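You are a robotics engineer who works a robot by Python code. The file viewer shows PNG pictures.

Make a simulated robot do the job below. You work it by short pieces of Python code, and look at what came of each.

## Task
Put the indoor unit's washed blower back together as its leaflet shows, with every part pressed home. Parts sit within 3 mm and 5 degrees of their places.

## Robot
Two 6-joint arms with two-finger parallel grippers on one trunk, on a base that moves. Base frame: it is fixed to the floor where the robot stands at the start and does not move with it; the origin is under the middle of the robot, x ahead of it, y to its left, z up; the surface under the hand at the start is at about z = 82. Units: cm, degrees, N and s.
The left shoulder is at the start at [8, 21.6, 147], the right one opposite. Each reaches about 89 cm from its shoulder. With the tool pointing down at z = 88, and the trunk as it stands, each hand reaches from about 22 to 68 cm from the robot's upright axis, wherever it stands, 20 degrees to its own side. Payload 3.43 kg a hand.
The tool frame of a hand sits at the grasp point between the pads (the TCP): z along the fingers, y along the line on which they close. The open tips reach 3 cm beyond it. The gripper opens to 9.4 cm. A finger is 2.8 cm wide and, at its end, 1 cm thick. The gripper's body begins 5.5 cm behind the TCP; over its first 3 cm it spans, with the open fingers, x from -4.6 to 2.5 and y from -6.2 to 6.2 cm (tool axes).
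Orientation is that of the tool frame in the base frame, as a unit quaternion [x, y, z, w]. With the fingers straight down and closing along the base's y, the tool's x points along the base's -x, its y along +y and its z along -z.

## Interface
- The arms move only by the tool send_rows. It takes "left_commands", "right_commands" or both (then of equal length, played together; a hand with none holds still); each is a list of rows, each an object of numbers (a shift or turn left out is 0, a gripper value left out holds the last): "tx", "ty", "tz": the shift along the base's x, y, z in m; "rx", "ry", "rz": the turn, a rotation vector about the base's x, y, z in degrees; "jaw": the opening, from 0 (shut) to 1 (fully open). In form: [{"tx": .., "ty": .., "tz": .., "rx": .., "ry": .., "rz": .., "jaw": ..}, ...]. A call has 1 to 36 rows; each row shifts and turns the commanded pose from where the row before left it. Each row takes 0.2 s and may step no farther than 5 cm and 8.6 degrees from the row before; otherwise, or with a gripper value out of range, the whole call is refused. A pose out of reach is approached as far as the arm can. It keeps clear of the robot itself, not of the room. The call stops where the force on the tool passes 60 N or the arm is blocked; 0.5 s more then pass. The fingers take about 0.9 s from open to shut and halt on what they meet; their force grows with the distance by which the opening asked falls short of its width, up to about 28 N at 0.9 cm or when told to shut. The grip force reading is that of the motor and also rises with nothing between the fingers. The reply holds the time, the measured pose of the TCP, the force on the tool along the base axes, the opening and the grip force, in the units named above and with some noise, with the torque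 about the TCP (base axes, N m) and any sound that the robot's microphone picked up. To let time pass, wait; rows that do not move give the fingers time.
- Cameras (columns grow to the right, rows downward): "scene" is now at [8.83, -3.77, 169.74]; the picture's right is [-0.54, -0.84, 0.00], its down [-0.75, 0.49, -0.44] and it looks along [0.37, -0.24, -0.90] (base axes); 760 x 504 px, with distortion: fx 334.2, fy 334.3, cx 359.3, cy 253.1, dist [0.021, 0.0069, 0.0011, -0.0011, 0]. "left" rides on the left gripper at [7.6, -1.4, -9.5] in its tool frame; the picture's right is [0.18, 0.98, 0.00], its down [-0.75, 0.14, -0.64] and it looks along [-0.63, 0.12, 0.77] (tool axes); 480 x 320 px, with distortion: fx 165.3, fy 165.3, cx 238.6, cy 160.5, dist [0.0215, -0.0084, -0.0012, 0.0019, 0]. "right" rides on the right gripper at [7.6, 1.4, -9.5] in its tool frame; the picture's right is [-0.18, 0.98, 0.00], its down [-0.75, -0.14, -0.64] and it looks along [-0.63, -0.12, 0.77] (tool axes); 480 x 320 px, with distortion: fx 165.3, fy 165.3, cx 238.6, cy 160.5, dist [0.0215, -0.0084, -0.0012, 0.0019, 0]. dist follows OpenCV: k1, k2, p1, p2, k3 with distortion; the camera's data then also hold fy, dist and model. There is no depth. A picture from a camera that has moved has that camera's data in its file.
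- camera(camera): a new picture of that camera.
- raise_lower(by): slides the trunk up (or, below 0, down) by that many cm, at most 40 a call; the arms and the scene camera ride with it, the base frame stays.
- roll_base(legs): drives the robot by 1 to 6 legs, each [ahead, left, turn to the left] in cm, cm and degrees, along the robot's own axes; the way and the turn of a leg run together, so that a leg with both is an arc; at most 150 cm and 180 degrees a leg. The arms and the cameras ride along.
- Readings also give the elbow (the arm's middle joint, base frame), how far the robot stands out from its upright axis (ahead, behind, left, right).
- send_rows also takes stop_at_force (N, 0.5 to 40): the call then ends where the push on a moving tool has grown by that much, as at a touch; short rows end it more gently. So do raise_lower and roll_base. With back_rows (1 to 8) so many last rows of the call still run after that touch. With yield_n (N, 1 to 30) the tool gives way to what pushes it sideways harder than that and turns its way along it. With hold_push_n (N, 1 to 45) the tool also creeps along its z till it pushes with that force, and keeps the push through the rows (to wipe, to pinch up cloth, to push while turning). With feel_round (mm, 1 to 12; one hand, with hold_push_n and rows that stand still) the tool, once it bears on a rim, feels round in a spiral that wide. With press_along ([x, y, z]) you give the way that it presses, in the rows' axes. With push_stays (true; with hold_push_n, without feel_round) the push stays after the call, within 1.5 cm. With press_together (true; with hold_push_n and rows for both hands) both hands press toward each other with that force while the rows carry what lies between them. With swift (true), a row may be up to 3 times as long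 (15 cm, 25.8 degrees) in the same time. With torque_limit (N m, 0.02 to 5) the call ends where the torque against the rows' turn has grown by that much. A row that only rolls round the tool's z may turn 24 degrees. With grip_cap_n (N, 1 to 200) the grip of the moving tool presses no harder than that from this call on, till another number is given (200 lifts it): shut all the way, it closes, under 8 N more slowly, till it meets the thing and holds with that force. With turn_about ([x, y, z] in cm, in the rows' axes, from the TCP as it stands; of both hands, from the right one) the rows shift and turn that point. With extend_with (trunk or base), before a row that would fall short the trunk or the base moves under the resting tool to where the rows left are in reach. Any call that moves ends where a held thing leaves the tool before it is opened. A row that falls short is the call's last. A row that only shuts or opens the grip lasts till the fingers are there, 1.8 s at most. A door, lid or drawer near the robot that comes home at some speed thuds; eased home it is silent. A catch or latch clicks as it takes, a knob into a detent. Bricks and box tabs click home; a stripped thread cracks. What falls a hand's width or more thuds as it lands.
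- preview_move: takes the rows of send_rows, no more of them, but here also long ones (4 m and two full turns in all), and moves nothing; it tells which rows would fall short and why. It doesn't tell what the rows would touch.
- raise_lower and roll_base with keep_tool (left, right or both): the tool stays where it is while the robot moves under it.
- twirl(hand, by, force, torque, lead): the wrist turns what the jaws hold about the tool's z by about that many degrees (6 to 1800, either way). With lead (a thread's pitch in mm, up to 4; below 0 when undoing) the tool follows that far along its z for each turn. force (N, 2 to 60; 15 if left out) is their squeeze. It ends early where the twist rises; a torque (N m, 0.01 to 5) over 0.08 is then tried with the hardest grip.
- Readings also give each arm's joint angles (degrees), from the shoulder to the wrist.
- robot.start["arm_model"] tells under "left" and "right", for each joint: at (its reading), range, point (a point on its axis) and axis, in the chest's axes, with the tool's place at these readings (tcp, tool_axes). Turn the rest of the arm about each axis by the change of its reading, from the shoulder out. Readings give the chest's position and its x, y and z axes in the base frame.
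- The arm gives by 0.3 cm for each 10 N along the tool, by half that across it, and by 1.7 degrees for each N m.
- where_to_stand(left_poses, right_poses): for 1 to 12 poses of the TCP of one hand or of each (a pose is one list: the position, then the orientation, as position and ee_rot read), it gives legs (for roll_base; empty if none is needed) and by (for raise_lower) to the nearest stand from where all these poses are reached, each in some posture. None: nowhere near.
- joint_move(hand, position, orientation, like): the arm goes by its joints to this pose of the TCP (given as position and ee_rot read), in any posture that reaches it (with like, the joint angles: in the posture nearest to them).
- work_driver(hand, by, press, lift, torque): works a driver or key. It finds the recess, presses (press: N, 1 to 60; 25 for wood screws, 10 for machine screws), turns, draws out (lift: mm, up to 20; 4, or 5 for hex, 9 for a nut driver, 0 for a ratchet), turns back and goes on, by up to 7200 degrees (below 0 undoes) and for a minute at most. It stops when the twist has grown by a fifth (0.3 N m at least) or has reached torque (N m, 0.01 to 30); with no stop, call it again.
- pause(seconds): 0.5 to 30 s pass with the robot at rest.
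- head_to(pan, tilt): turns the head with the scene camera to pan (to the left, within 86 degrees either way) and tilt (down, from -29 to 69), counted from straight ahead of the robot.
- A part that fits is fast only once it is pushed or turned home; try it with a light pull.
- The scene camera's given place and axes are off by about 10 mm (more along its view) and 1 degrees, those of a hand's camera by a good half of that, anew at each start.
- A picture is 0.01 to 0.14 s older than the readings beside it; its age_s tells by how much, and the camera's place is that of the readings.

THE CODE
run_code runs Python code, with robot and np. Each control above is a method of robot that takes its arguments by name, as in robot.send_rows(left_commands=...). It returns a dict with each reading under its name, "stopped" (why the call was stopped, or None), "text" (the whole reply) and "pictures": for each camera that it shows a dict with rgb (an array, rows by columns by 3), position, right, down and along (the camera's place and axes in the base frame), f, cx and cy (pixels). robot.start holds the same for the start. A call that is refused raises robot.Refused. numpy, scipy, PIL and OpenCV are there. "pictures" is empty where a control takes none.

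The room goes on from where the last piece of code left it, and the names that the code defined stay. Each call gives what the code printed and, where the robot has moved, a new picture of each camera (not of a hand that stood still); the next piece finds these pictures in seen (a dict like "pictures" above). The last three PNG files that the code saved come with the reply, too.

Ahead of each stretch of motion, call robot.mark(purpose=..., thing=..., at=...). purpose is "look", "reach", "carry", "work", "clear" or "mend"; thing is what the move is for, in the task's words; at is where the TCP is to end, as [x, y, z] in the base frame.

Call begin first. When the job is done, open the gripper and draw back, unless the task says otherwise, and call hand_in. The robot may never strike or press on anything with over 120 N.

Request:
begin()

```text
The code runs in /workdir/runs/start0.
time: 0.0
left_position: [62.31, -3.03, 113.63]
left_ee_rot: [0.001, 1.0, 0.0, 0.0]
left_force: [0.2, 0.9, 1.7]
left_moment: [-0.01, -0.03, 0.0]
left_width: 9.43
left_gripper_force: 0.2
left_joint angles: [-24.4, 47.1, 0.0, 66.5, 0.0, -113.5, 24.4]
left_elbow: [34.26, 9.62, 124.99]
right_position: [37.27, -43.47, 99.98]
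right_ee_rot: [0.0, 1.0, 0.0, 0.0]
right_force: [0.3, 0.1, -0.2]
right_moment: [-0.02, -0.02, 0.01]
right_width: 9.4
right_gripper_force: 0.1
right_joint angles: [37.0, 3.8, 0.0, 110.0, 0.0, -113.8, -37.0]
right_elbow: [12.69, -25.28, 111.0]
trunk travel left (down, up): [-80.1, 3.9]
robot x, y, heading: [-0.02, 0.17, 0.2]
stands out: [67.5, 33.2, 30.8, 49.8]
chest position: [0.04, -0.01, 146.97]
chest axes: [[1.0, 0.0, -0.0002], [0.0, 1.0, 0.0001], [0.0002, -0.0001, 1.0]]
head pan, tilt: [-33.0, 63.7]
at 0 s; pictures: scene, right, left
```

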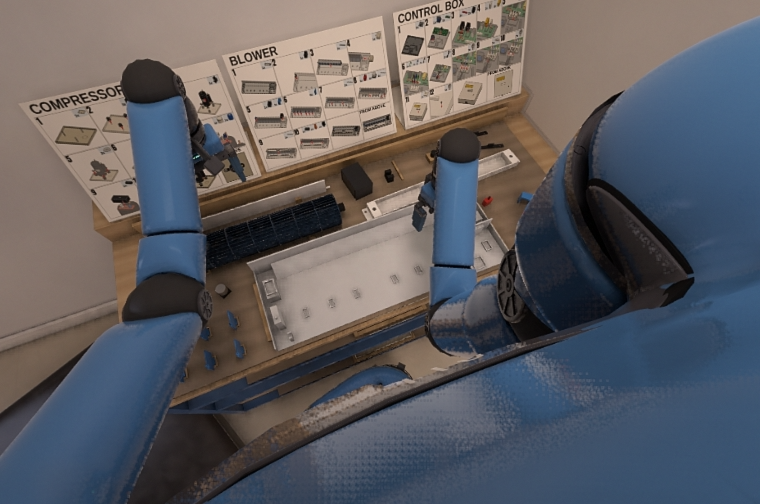

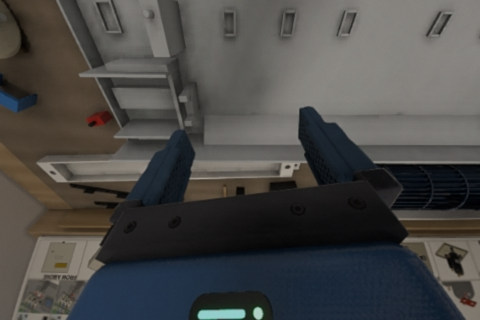

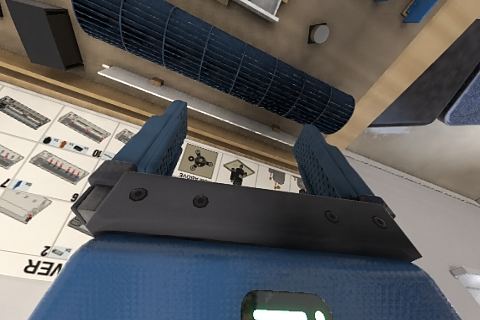

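```python
from PIL import Image
import cv2, json
print(robot.start.keys())
for k,v in robot.start['pictures'].items():
    print(k,{a:(b if a!='rgb' else b.shape) for a,b in v.items()})
def save(img,name,box=None,s=1):
    im=Image.fromarray(img)
    if box: im=im.crop(box)
    if s!=1: im=im.resize((int(im.width*s),int(im.height*s)),Image.LANCZOS)
    im.save(name)
sc=robot.start['pictures']['scene']['rgb']
save(sc,'a.png',(215,10,405,180),6)
save(sc,'b.png',(160,120,560,400),3)
print(robot.start['arm_model'])
```

```text
dict_keys(['stopped', 'text', 'time', 'left_position', 'left_ee_rot', 'left_force', 'left_moment', 'left_width', 'left_gripper_force', 'left_joint angles', 'left_elbow', 'right_position', 'right_ee_rot', 'right_force', 'right_moment', 'right_width', 'right_gripper_force', 'right_joint angles', 'right_elbow', 'trunk travel left (down, up)', 'robot x, y, heading', 'stands out', 'chest position', 'chest axes', 'head pan, tilt', 'pictures', 'arm_model'])
scene {'position': array([  8.83,  -3.77, 169.74]), 'right': array([-0.5441, -0.839 ,  0.    ]), 'down': array([-0.7524,  0.4879, -0.4426]), 'along': array([ 0.3713, -0.2408, -0.8967]), 'f': 334.2, 'cx': 359.3, 'cy': 253.1, 'fy': 334.3, 'dist': array([ 0.021 ,  0.0069,  0.0011, -0.0011,  0.    ]), 'model': 'radial', 'age_s': 0.029, 'rgb': (504, 760, 3)}
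right {'position': array([ 29.77, -42.24, 109.41]), 'right': array([ 0.1854,  0.9827, -0.0016]), 'down': array([ 0.753 , -0.141 ,  0.6428]), 'along': array([ 0.6314, -0.1203, -0.7661]), 'f': 165.3, 'cx': 238.6, 'cy': 160.5, 'fy': 165.3, 'dist': array([ 0.0215, -0.0084, -0.0012,  0.0019,  0.    ]), 'model': 'radial', 'age_s': 0.043, 'rgb': (320, 480, 3)}
left {'position': array([ 54.59,  -4.51, 123.03]), 'right': array([-0.185 ,  0.9828,  0.0021]), 'down': array([0.7537, 0.1405, 0.642 ]), 'along': array([ 0.6306,  0.1204, -0.7667]), 'f': 165.3, 'cx': 238.6, 'cy': 160.5, 'fy': 165.3, 'dist': array([ 0.0215, -0.0084, -0.0012,  0.0019,  0.    ]), 'model': 'radial', 'age_s': 0.05, 'rgb': (320, 480, 3)}
{'left': {'at': [-24.37, 47.06, 0.0, 66.46, 0.01, -113.52, 24.41], 'range': [[-107.0, 107.0], [-66.0, 124.0], [0.0, 0.0], [2.0, 147.0], [-164.0, 164.0], [-115.0, 115.0], [-172.0, 172.0]], 'point': [[7.96, 21.58, 10.21], [7.96, 21.58, 0.02], [15.22, 18.29, -7.38], [34.43, 9.59, -21.96], [44.27, 5.13, -21.29], [62.3, -3.04, -12.67], [62.3, -3.04, -19.67]], 'axis': [[-0.0002, 0.0001, 1.0], [-0.4126, -0.9109, 0.0], [0.0, 0.0, 0.0], [-0.4126, -0.9109, 0.0], [-0.8351, 0.3783, -0.3993], [-0.4127, -0.9109, 0.0001], [-0.0002, 0.0002, 1.0]], 'slides': [False, False, False, False, False, False, False], 'tcp': [62.3, -3.04, -33.17], 'tool_axes': [[-1.0, -0.0007, -0.0002], [-0.0007, 1.0, -0.0002], [0.0002, -0.0002, -1.0]]}, 'right': {'at': [37.0, 3.83, 0.0, 110.0, 0.0, -113.83, -36.99], 'range': [[-107.0, 107.0], [-66.0, 124.0], [0.0, 0.0], [2.0, 147.0], [-164.0, 164.0], [-115.0, 115.0], [-172.0, 172.0]], 'point': [[7.96, -21.55, 10.21], [7.96, -21.55, 0.03], [8.55, -21.99, -10.82], [12.86, -25.23, -35.89], [21.47, -31.73, -35.17], [37.25, -43.61, -26.44], [37.25, -43.61, -33.44]], 'axis':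 [[0.0002, -0.0001, -1.0], [-0.6018, -0.7986, -0.0001], [0.0, 0.0, 0.0], [-0.6018, -0.7986, -0.0001], [0.7305, -0.5505, 0.4043], [-0.6018, -0.7986, -0.0001], [0.0002, -0.0001, -1.0]], 'slides': [False, False, False, False, False, False, False], 'tcp': [37.25, -43.61, -46.94], 'tool_axes': [[-1.0, 0.0001, -0.0002], [0.0001, 1.0, -0.0001], [0.0002, -0.0001, -1.0]]}}
at 0 s; pictures: a.png, b.png
```

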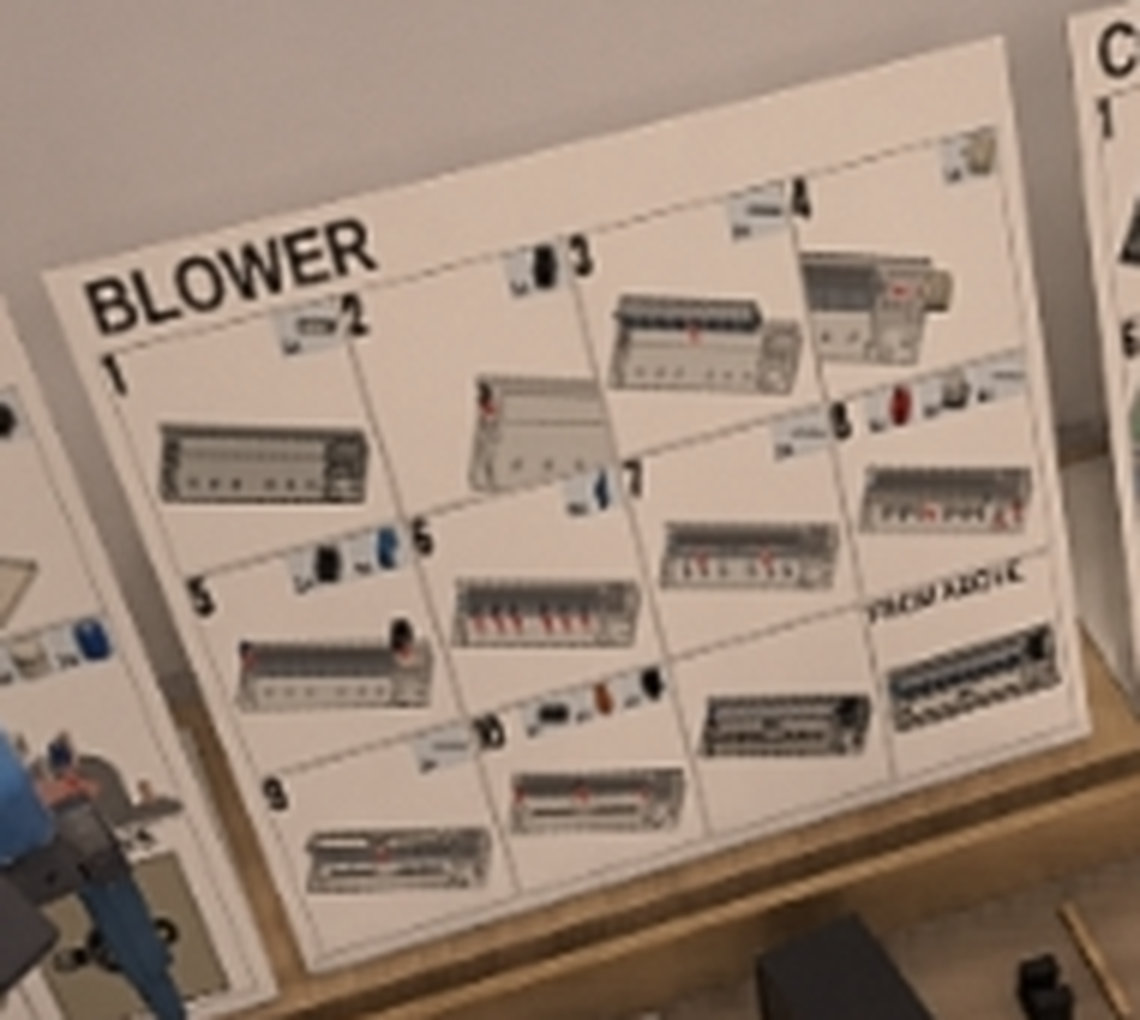

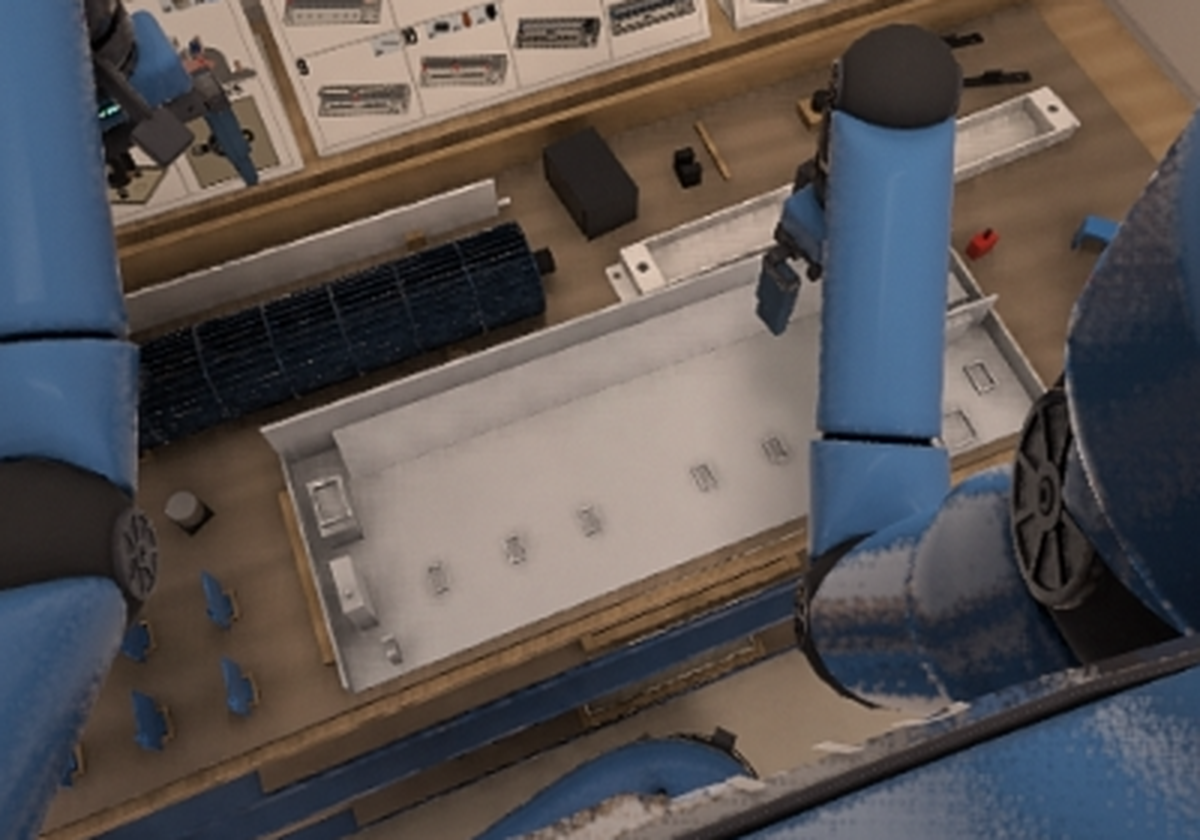

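```python
from scipy.spatial.transform import Rotation as R
def cam(name,n=1):
    ps=[robot.camera(camera=name)['pictures'][name] for i in range(n)]
    p=dict(ps[-1]); p['rgb']=np.clip(np.mean([q['rgb'].astype(float) for q in ps],0)+.5,0,255).astype(np.uint8)
    return p
def KD(p): return np.array([[p['f'],0,p['cx']],[0,p['fy'],p['cy']],[0,0,1.]]),np.array(p['dist'],float)
def Rc(p): return np.array([p['right'],p['down'],p['along']],float).T
def ray(p,u,v):
    K,D=KD(p); x,y=cv2.undistortPoints(np.array([[[u,v]]],float),K,D)[0,0]
    d=Rc(p)@np.array([x,y,1.]); return np.array(p['position'],float),d/np.linalg.norm(d)
def onz(p,u,v,z):
    o,d=ray(p,u,v); return o+d*(z-o[2])/d[2]
def proj(p,P):
    P=np.atleast_2d(np.array(P,float)); X=(P-np.array(p['position']))@Rc(p)
    x=X[:,0]/X[:,2]; y=X[:,1]/X[:,2]; k1,k2,p1,p2,k3=p['dist']; r2=x*x+y*y
    f=1+k1*r2+k2*r2*r2+k3*r2**3
    xd=x*f+2*p1*x*y+p2*(r2+2*x*x); yd=y*f+p1*(r2+2*y*y)+2*p2*x*y
    uv=np.c_[p['f']*xd+p['cx'],p['fy']*yd+p['cy']]
    uv[(X[:,2]<=0)|(r2>5)]=-1e4
    return uv
def tri(obs):
    A=np.zeros((3,3));b=np.zeros(3)
    for p,u,v in obs:
        o,d=ray(p,u,v); M=np.eye(3)-np.outer(d,d); A+=M;b+=M@o
    X=np.linalg.solve(A,b)
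    return X,[np.round(proj(p,X)[0]-[u,v],1).tolist() for p,u,v in obs]
def plane_view(p,O,U,V,w,h,s):
    a,b=np.meshgrid(np.arange(int(w*s))/s,np.arange(int(h*s))/s)
    P=np.array(O,float)+a.reshape(-1,1)*np.array(U,float)+b.reshape(-1,1)*np.array(V,float)
    uv=proj(p,P).astype(np.float32)
    return cv2.remap(p['rgb'],uv[:,0].reshape(a.shape),uv[:,1].reshape(a.shape),cv2.INTER_CUBIC)
def top(p,z,x0,x1,y0,y1,s,name,step=5,gain=1.0,grid=True):
    im=plane_view(p,[x1,y1,z],[0,-1,0],[-1,0,0],y1-y0,x1-x0,s)
    im=np.clip(im.astype(float)*gain,0,255).astype(np.uint8).copy()
    if grid:
        for x in np.arange(np.ceil(x0/step)*step,x1,step):
            r=int(round((x1-x)*s)); cv2.line(im,(0,r),(12,r),(255,255,0),1); cv2.putText(im,'%g'%x,(14,r+4),0,0.4,(255,255,0),1)
            for y in np.arange(np.ceil(y0/step)*step,y1,step):
                c=int(round((y1-y)*s)); cv2.circle(im,(c,r),1,(0,255,0),-1)
        for y in np.arange(np.ceil(y0/step)*step,y1,step):
            c=int(round((y1-y)*s)); cv2.line(im,(c,0),(c,12),(255,255,0),1); cv2.putText(im,'%g'%y,(c-10,24),0,0.4,(255,255,0),1)
    if name: Image.fromarray(im).save(name)
    return im
S0=cam('scene',12); L0=cam('left',12); R0=cam('right',12)
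top(S0,82,20,85,-90,25,12,'a.png',gain=1.4)
save(L0['rgb'][::-1,::-1].copy(),'b.png',None,3)
save(np.clip(R0['rgb'][::-1,::-1]*1.5,0,255).astype(np.uint8),'c.png',None,3)
```

```text
at 0 s; pictures: a.png, b.png, c.png
```

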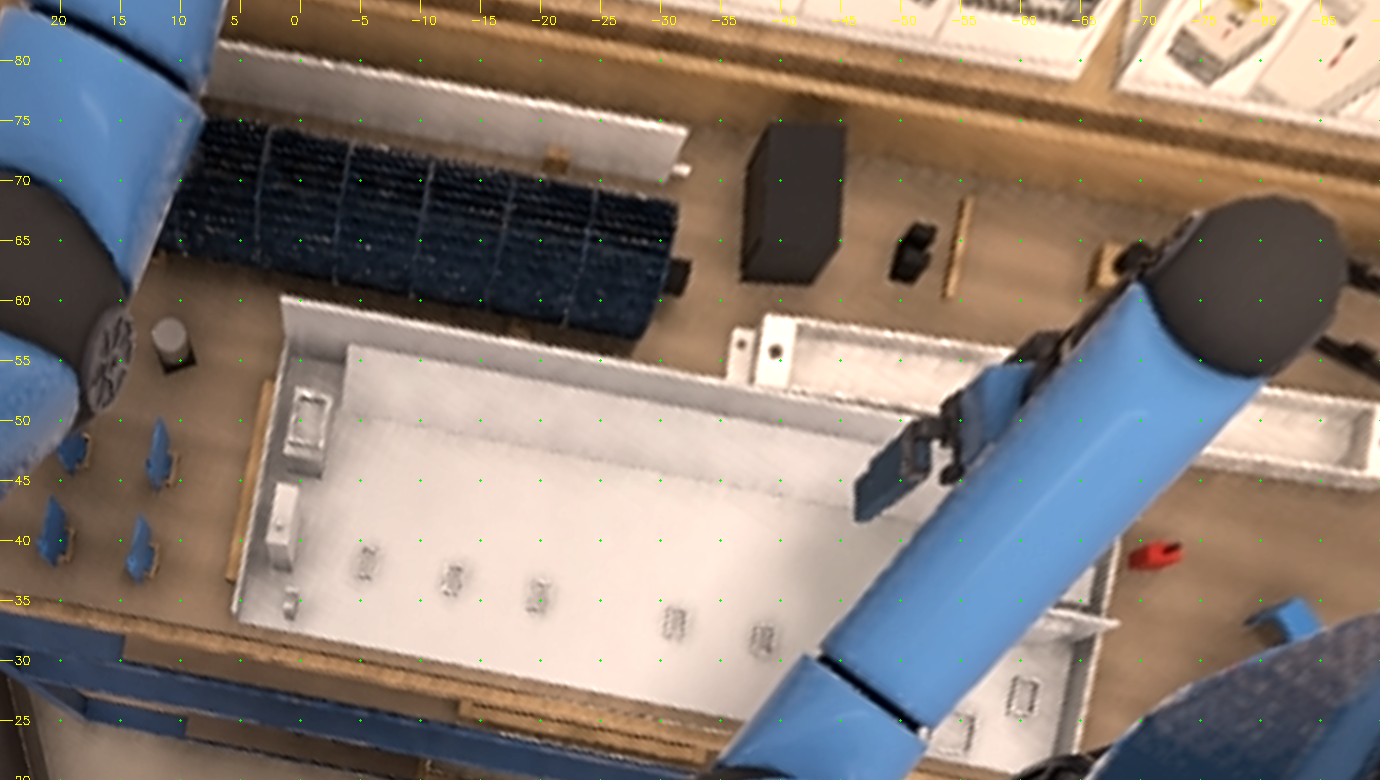

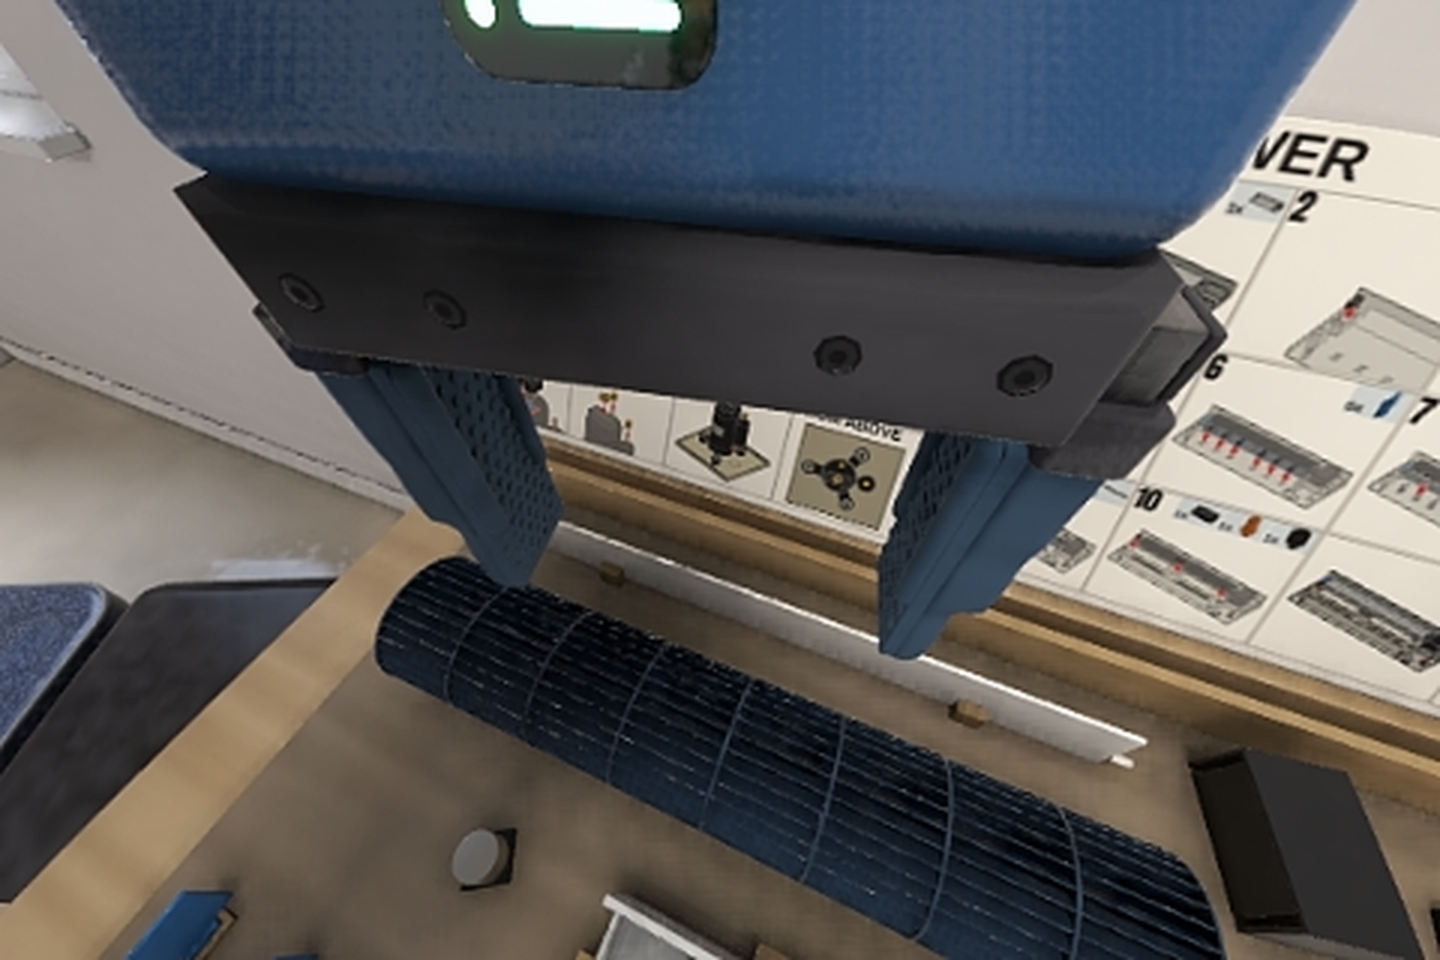

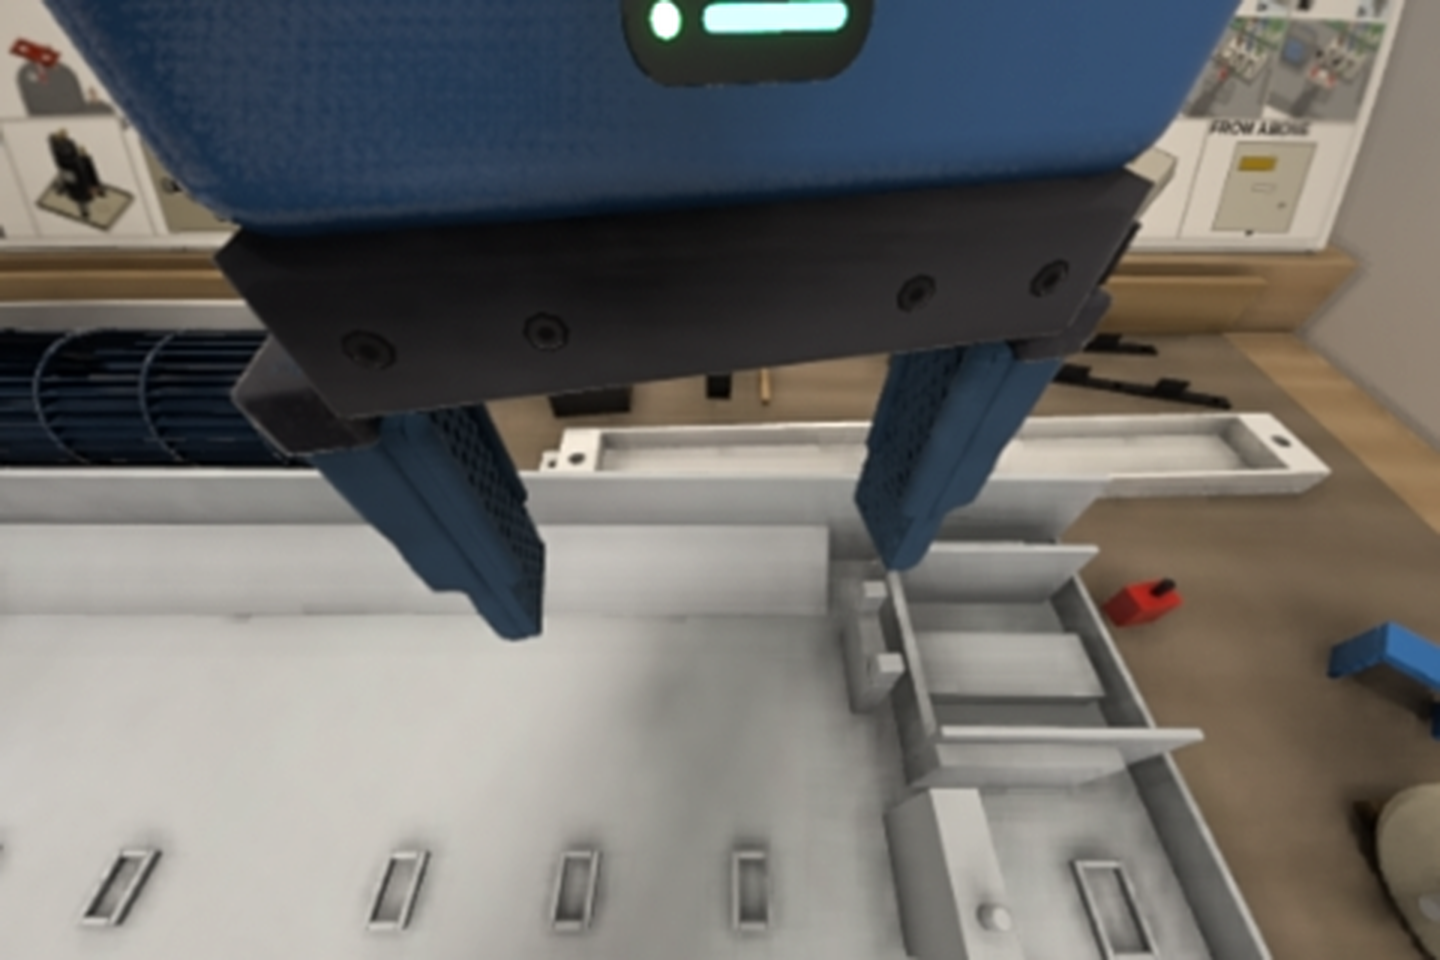

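```python
def fl(u,v,s=3): return (479.5-(u+.5)/s, 319.5-(v+.5)/s)
def cr(u,v,x0,y0,s): return (x0+(u+.5)/s-.5,y0+(v+.5)/s-.5)
for a,b in [((357,315),(1303,207)),((490,735),(1146,500)),((424,540),(1214,367)),((634,480),(1428,410)),((601,697),(1250,526))]:
    print(tri([(S0,*cr(*a,215,10,6)),(L0,*fl(*b))]))
# chassis corner
print(tri([(S0,*cr(262,430,160,120,3)),(L0,*fl(606,901))]))
print(tri([(S0,*cr(182,504,160,120,3)),(L0,*fl(476,856))]))
print(tri([(S0,*cr(493,180,160,120,3)),(L0,*fl(1145,741))]))
print(tri([(S0,*cr(642,268,160,120,3)),(R0,*fl(576,458))]))
print(tri([(S0,*cr(1053,109,160,120,3)),(R0,*fl(1281,441))]))
print(tri([(S0,*cr(704,477,160,120,3)),(R0,*fl(398,888))]))
print(tri([(S0,*cr(775,449,160,120,3)),(R0,*fl(576,888))]))
print(tri([(S0,*cr(980,377,160,120,3)),(R0,*fl(1115,908))]))
print(tri([(S0,*cr(996,297,160,120,3)),(R0,*fl(1201,735))]))
```

```text
(array([ 91.72064338, -31.60365253, 111.42502757]), [[3.5, 2.9], [2.1, 5.7]])
(array([ 80.90988783, -29.03474585,  96.82030909]), [[1.5, 4.0], [-1.9, 5.5]])
(array([ 86.53021162, -30.27282876, 103.76661788]), [[2.6, 3.4], [0.3, 5.7]])
(array([ 83.57870494, -39.91179167, 104.60443316]), [[2.3, 4.1], [-0.8, 7.1]])
(array([ 79.67510378, -34.60221421,  97.19123362]), [[1.5, 4.4], [-2.4, 6.3]])
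(array([53.52379899,  0.74836537, 93.191388  ]), [[0.3, -0.1], [0.4, 0.2]])
(array([53.89997261,  9.64135342, 87.73519568]), [[0.8, -0.0], [0.9, 0.8]])
(array([ 66.98110924, -28.84995317,  90.08901077]), [[-0.5, 3.4], [-4.5, 3.5]])
(array([ 52.79158838, -37.35215362,  86.22422371]), [[-0.0, 2.0], [-1.1, 2.9]])
(array([ 49.05745324, -92.33386789,  80.18220196]), [[-0.4, -0.3], [-0.8, -0.6]])
(array([ 32.3267391 , -30.36398114,  84.80365758]), [[-0.1, -0.1], [-0.0, -0.6]])
(array([ 30.9125989 , -37.14100824,  85.56803976]), [[-0.4, -0.3], [-0.5, -1.6]])
(array([ 26.51448119, -58.03085983,  83.98819062]), [[-2.5, 1.5], [-7.9, 0.0]])
(array([ 31.61836976, -64.96333162,  85.10317736]), [[-0.8, 2.2], [-2.9, 4.1]])
at 0 s; pictures: none, as the robot has not moved
```

```python
save(np.clip(S0['rgb']*1.6,0,255).astype(np.uint8),'a.png',(100,280,520,470),3)
top(S0,0,-10,110,-110,60,6,'b.png',gain=1.5,step=10)
save(np.clip(S0['rgb']*1.3,0,255).astype(np.uint8),'c.png',None,2)
```

```text
at 0 s; pictures: a.png, b.png, c.png
```

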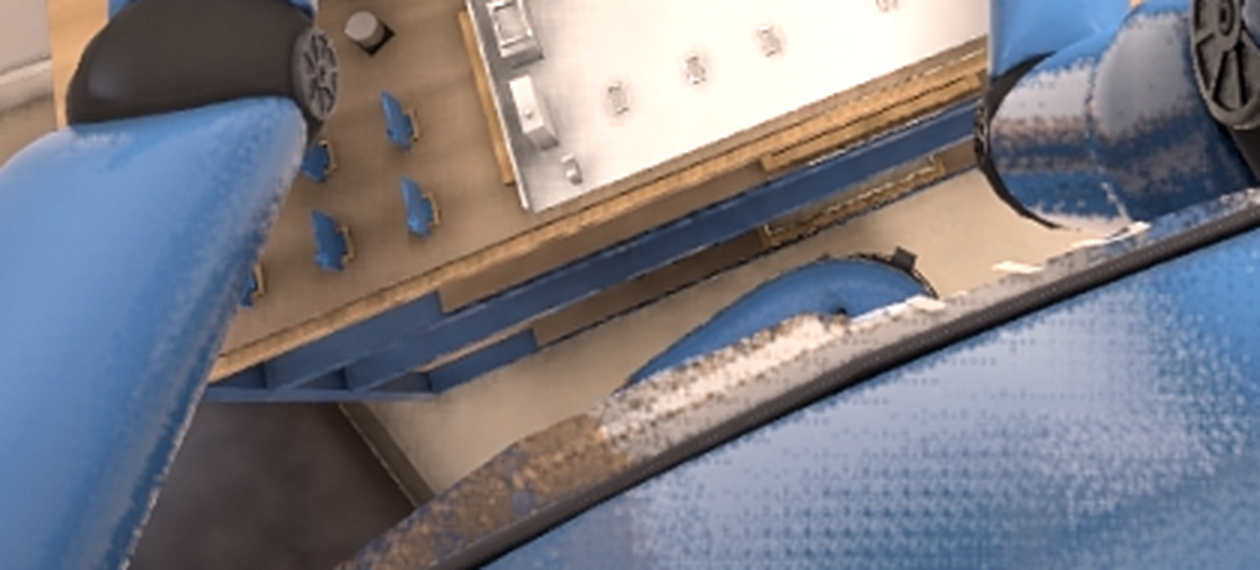

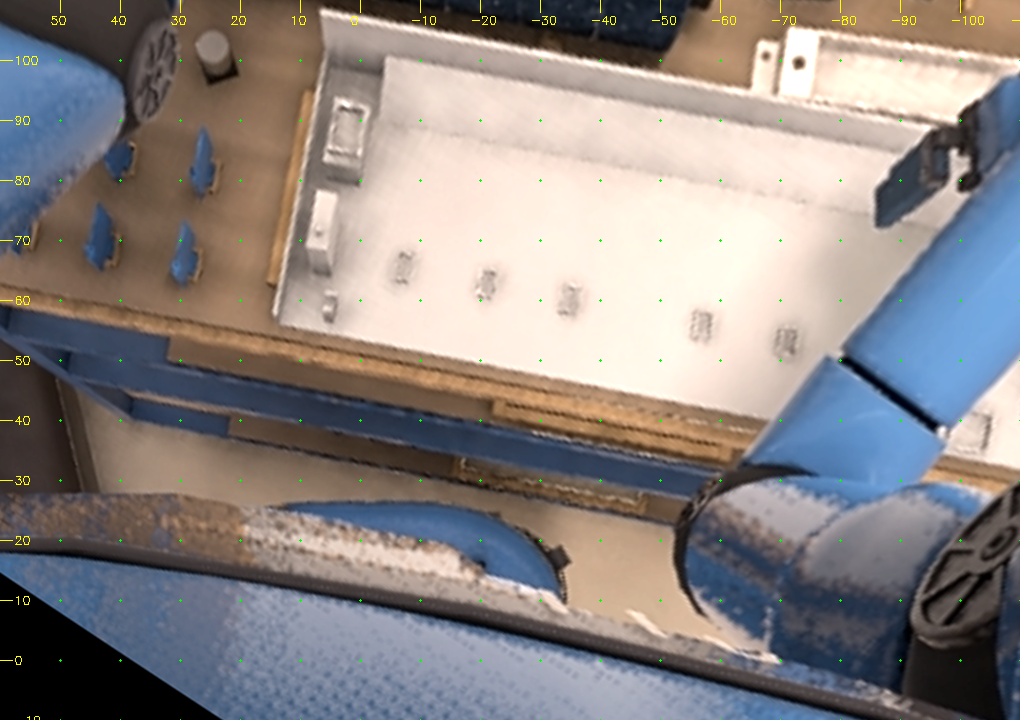

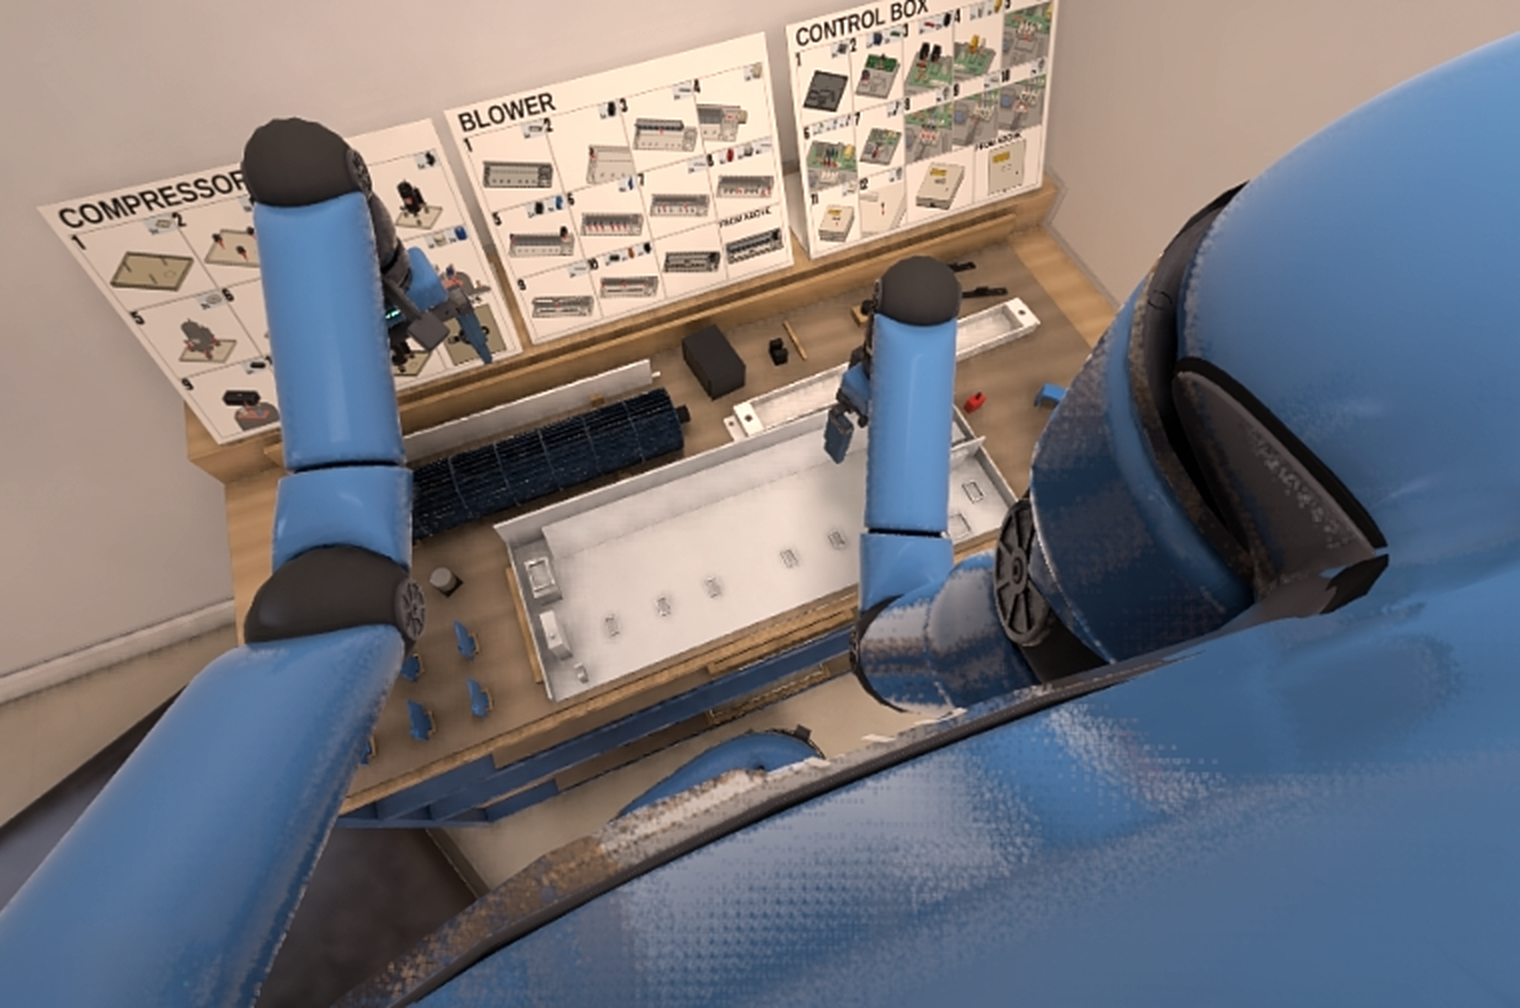

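```python
TH=np.radians(-10.8)
RW=R.from_euler('z',TH)
def W(u,v,z): return RW.apply([u,v,z])
def toW(P): return RW.inv().apply(np.array(P,float))
robot.mark(purpose='look',thing='blower housing and its leaflet',at=[float(a) for a in W(62.3,-26,113.6)])
r=robot.roll_base(legs=[[-2.3,-22.9,-10.8]])
print(r['text'])
r=robot.head_to(pan=0,tilt=58)
print(r['text'])
```

```text
time: 2.6
left_position: [56.14, -37.0, 113.68]
left_ee_rot: [0.097, 0.995, 0.001, 0.0]
left_force: [0.2, -0.1, -0.6]
left_moment: [-0.01, 0.03, -0.02]
left_width: 9.43
left_gripper_force: 0.0
left_joint angles: [-24.4, 47.1, 0.0, 66.3, 0.0, -113.4, 24.4]
left_elbow: [31.27, -19.18, 124.96]
right_position: [23.8, -72.04, 99.89]
right_ee_rot: [0.097, 0.995, 0.001, 0.0]
right_force: [0.7, -0.2, -0.6]
right_moment: [0.0, 0.0, -0.01]
right_width: 9.4
right_gripper_force: 0.0
right_joint angles: [37.0, 3.8, 0.0, 110.0, 0.0, -113.9, -37.0]
right_elbow: [3.46, -49.27, 111.11]
trunk travel left (down, up): [-80.1, 3.9]
robot x, y, heading: [-4.76, -22.27, -11.3]
stands out: [67.5, 35.7, 36.1, 49.9]
chest position: [-4.44, -22.03, 146.92]
chest axes: [[0.9814, -0.1919, -0.0002], [0.1919, 0.9814, 0.0011], [-0.0001, -0.0011, 1.0]]
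head pan, tilt: [-33.0, 63.7]
time: 4.0
left_position: [56.23, -36.93, 113.65]
left_ee_rot: [0.097, 0.995, 0.0, 0.0]
left_force: [-0.1, 1.0, -0.4]
left_moment: [0.02, 0.0, 0.04]
left_width: 9.43
left_gripper_force: 0.0
left_joint angles: [-24.4, 47.1, 0.0, 66.3, 0.0, -113.4, 24.4]
left_elbow: [31.27, -19.18, 124.96]
right_position: [23.86, -72.0, 99.92]
right_ee_rot: [0.097, 0.995, 0.0, 0.0]
right_force: [-0.3, -0.4, -0.1]
right_moment: [-0.03, -0.02, -0.03]
right_width: 9.4
right_gripper_force: 0.1
right_joint angles: [37.0, 3.8, 0.0, 110.0, 0.0, -113.9, -37.0]
right_elbow: [3.46, -49.27, 111.11]
trunk travel left (down, up): [-80.1, 3.9]
robot x, y, heading: [-4.75, -22.25, -11.2]
stands out: [67.5, 35.7, 36.1, 49.8]
chest position: [-4.3, -21.92, 147.04]
chest axes: [[0.9815, -0.1916, -0.0003], [0.1916, 0.9815, 0.0002], [0.0002, -0.0002, 1.0]]
head pan, tilt: [-0.1, 58.0]
at 4 s; pictures: scene, right, left
```

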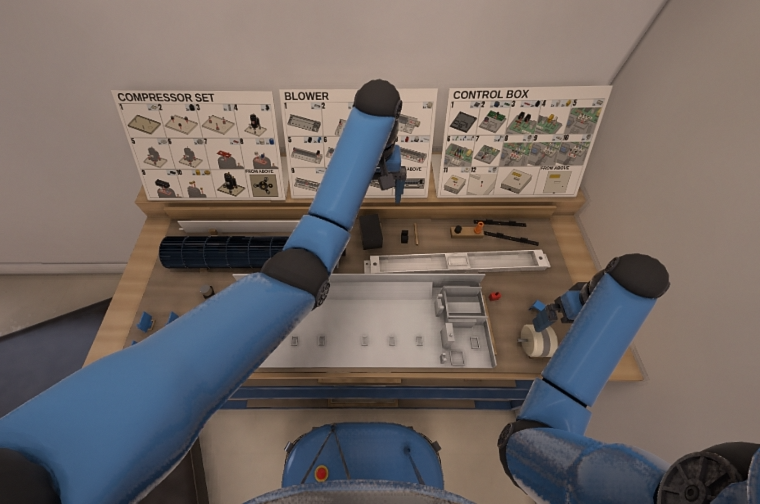

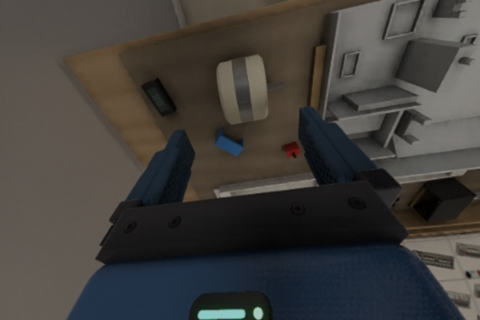

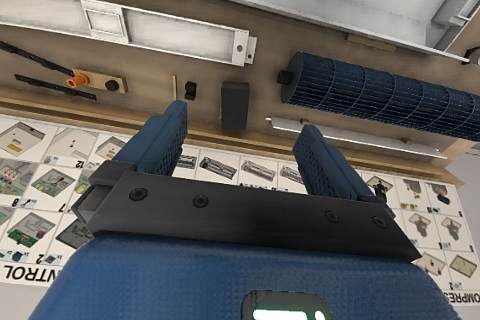

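```python
def pW(p):
    q=dict(p)
    for k in ['position','right','down','along']: q[k]=toW(p[k])
    return q
PICS={}
def snap(name,key,n=8):
    rs=[robot.camera(camera=name) for i in range(n)]
    ps=[r['pictures'][name] for r in rs]
    p=dict(ps[-1]); p['rgb']=np.clip(np.mean([q['rgb'].astype(float) for q in ps],0)+.5,0,255).astype(np.uint8)
    for k in ['position','right','down','along']: p[k]=np.mean([q[k] for q in ps],0)
    p=pW(p); p['cam']=name; p['sd']=np.std([q['position'] for q in ps],0)
    p['reads']=[{k:v for k,v in r.items() if k not in('pictures','text')} for r in rs]
    PICS[key]=p
    return p
for k,p,c in [('S0',S0,'scene'),('L0',L0,'left'),('R0',R0,'right')]:
    PICS[k]=pW(p); PICS[k]['cam']=c
S0,L0,R0=PICS['S0'],PICS['L0'],PICS['R0']
S1=snap('scene','S1',12);L1=snap('left','L1',12);R1=snap('right','R1',12)
print(S1['sd'],L1['sd'],S1['position'],L1['position'],L1['reads'][0])
def show(p,name,s=3,gain=1.,box=None):
    im=np.clip(p['rgb']*float(gain),0,255).astype(np.uint8)
    if p['cam']!='scene': im=im[::-1,::-1].copy()
    save(im,name,box,s)
top(S1,82,25,85,-100,45,10,'a.png',gain=1.4)
show(L1,'b.png',3,1.2);show(R1,'c.png',3,1.8)
```

```text
[0. 0. 0.] [1.42108547e-14 7.10542736e-15 1.42108547e-14] [ 10.50454809 -22.4594628  170.46      ] [ 54.43833531 -27.0789152  123.09      ] {'stopped': None, 'taken': ''}
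at 4 s; pictures: a.png, b.png, c.png
```

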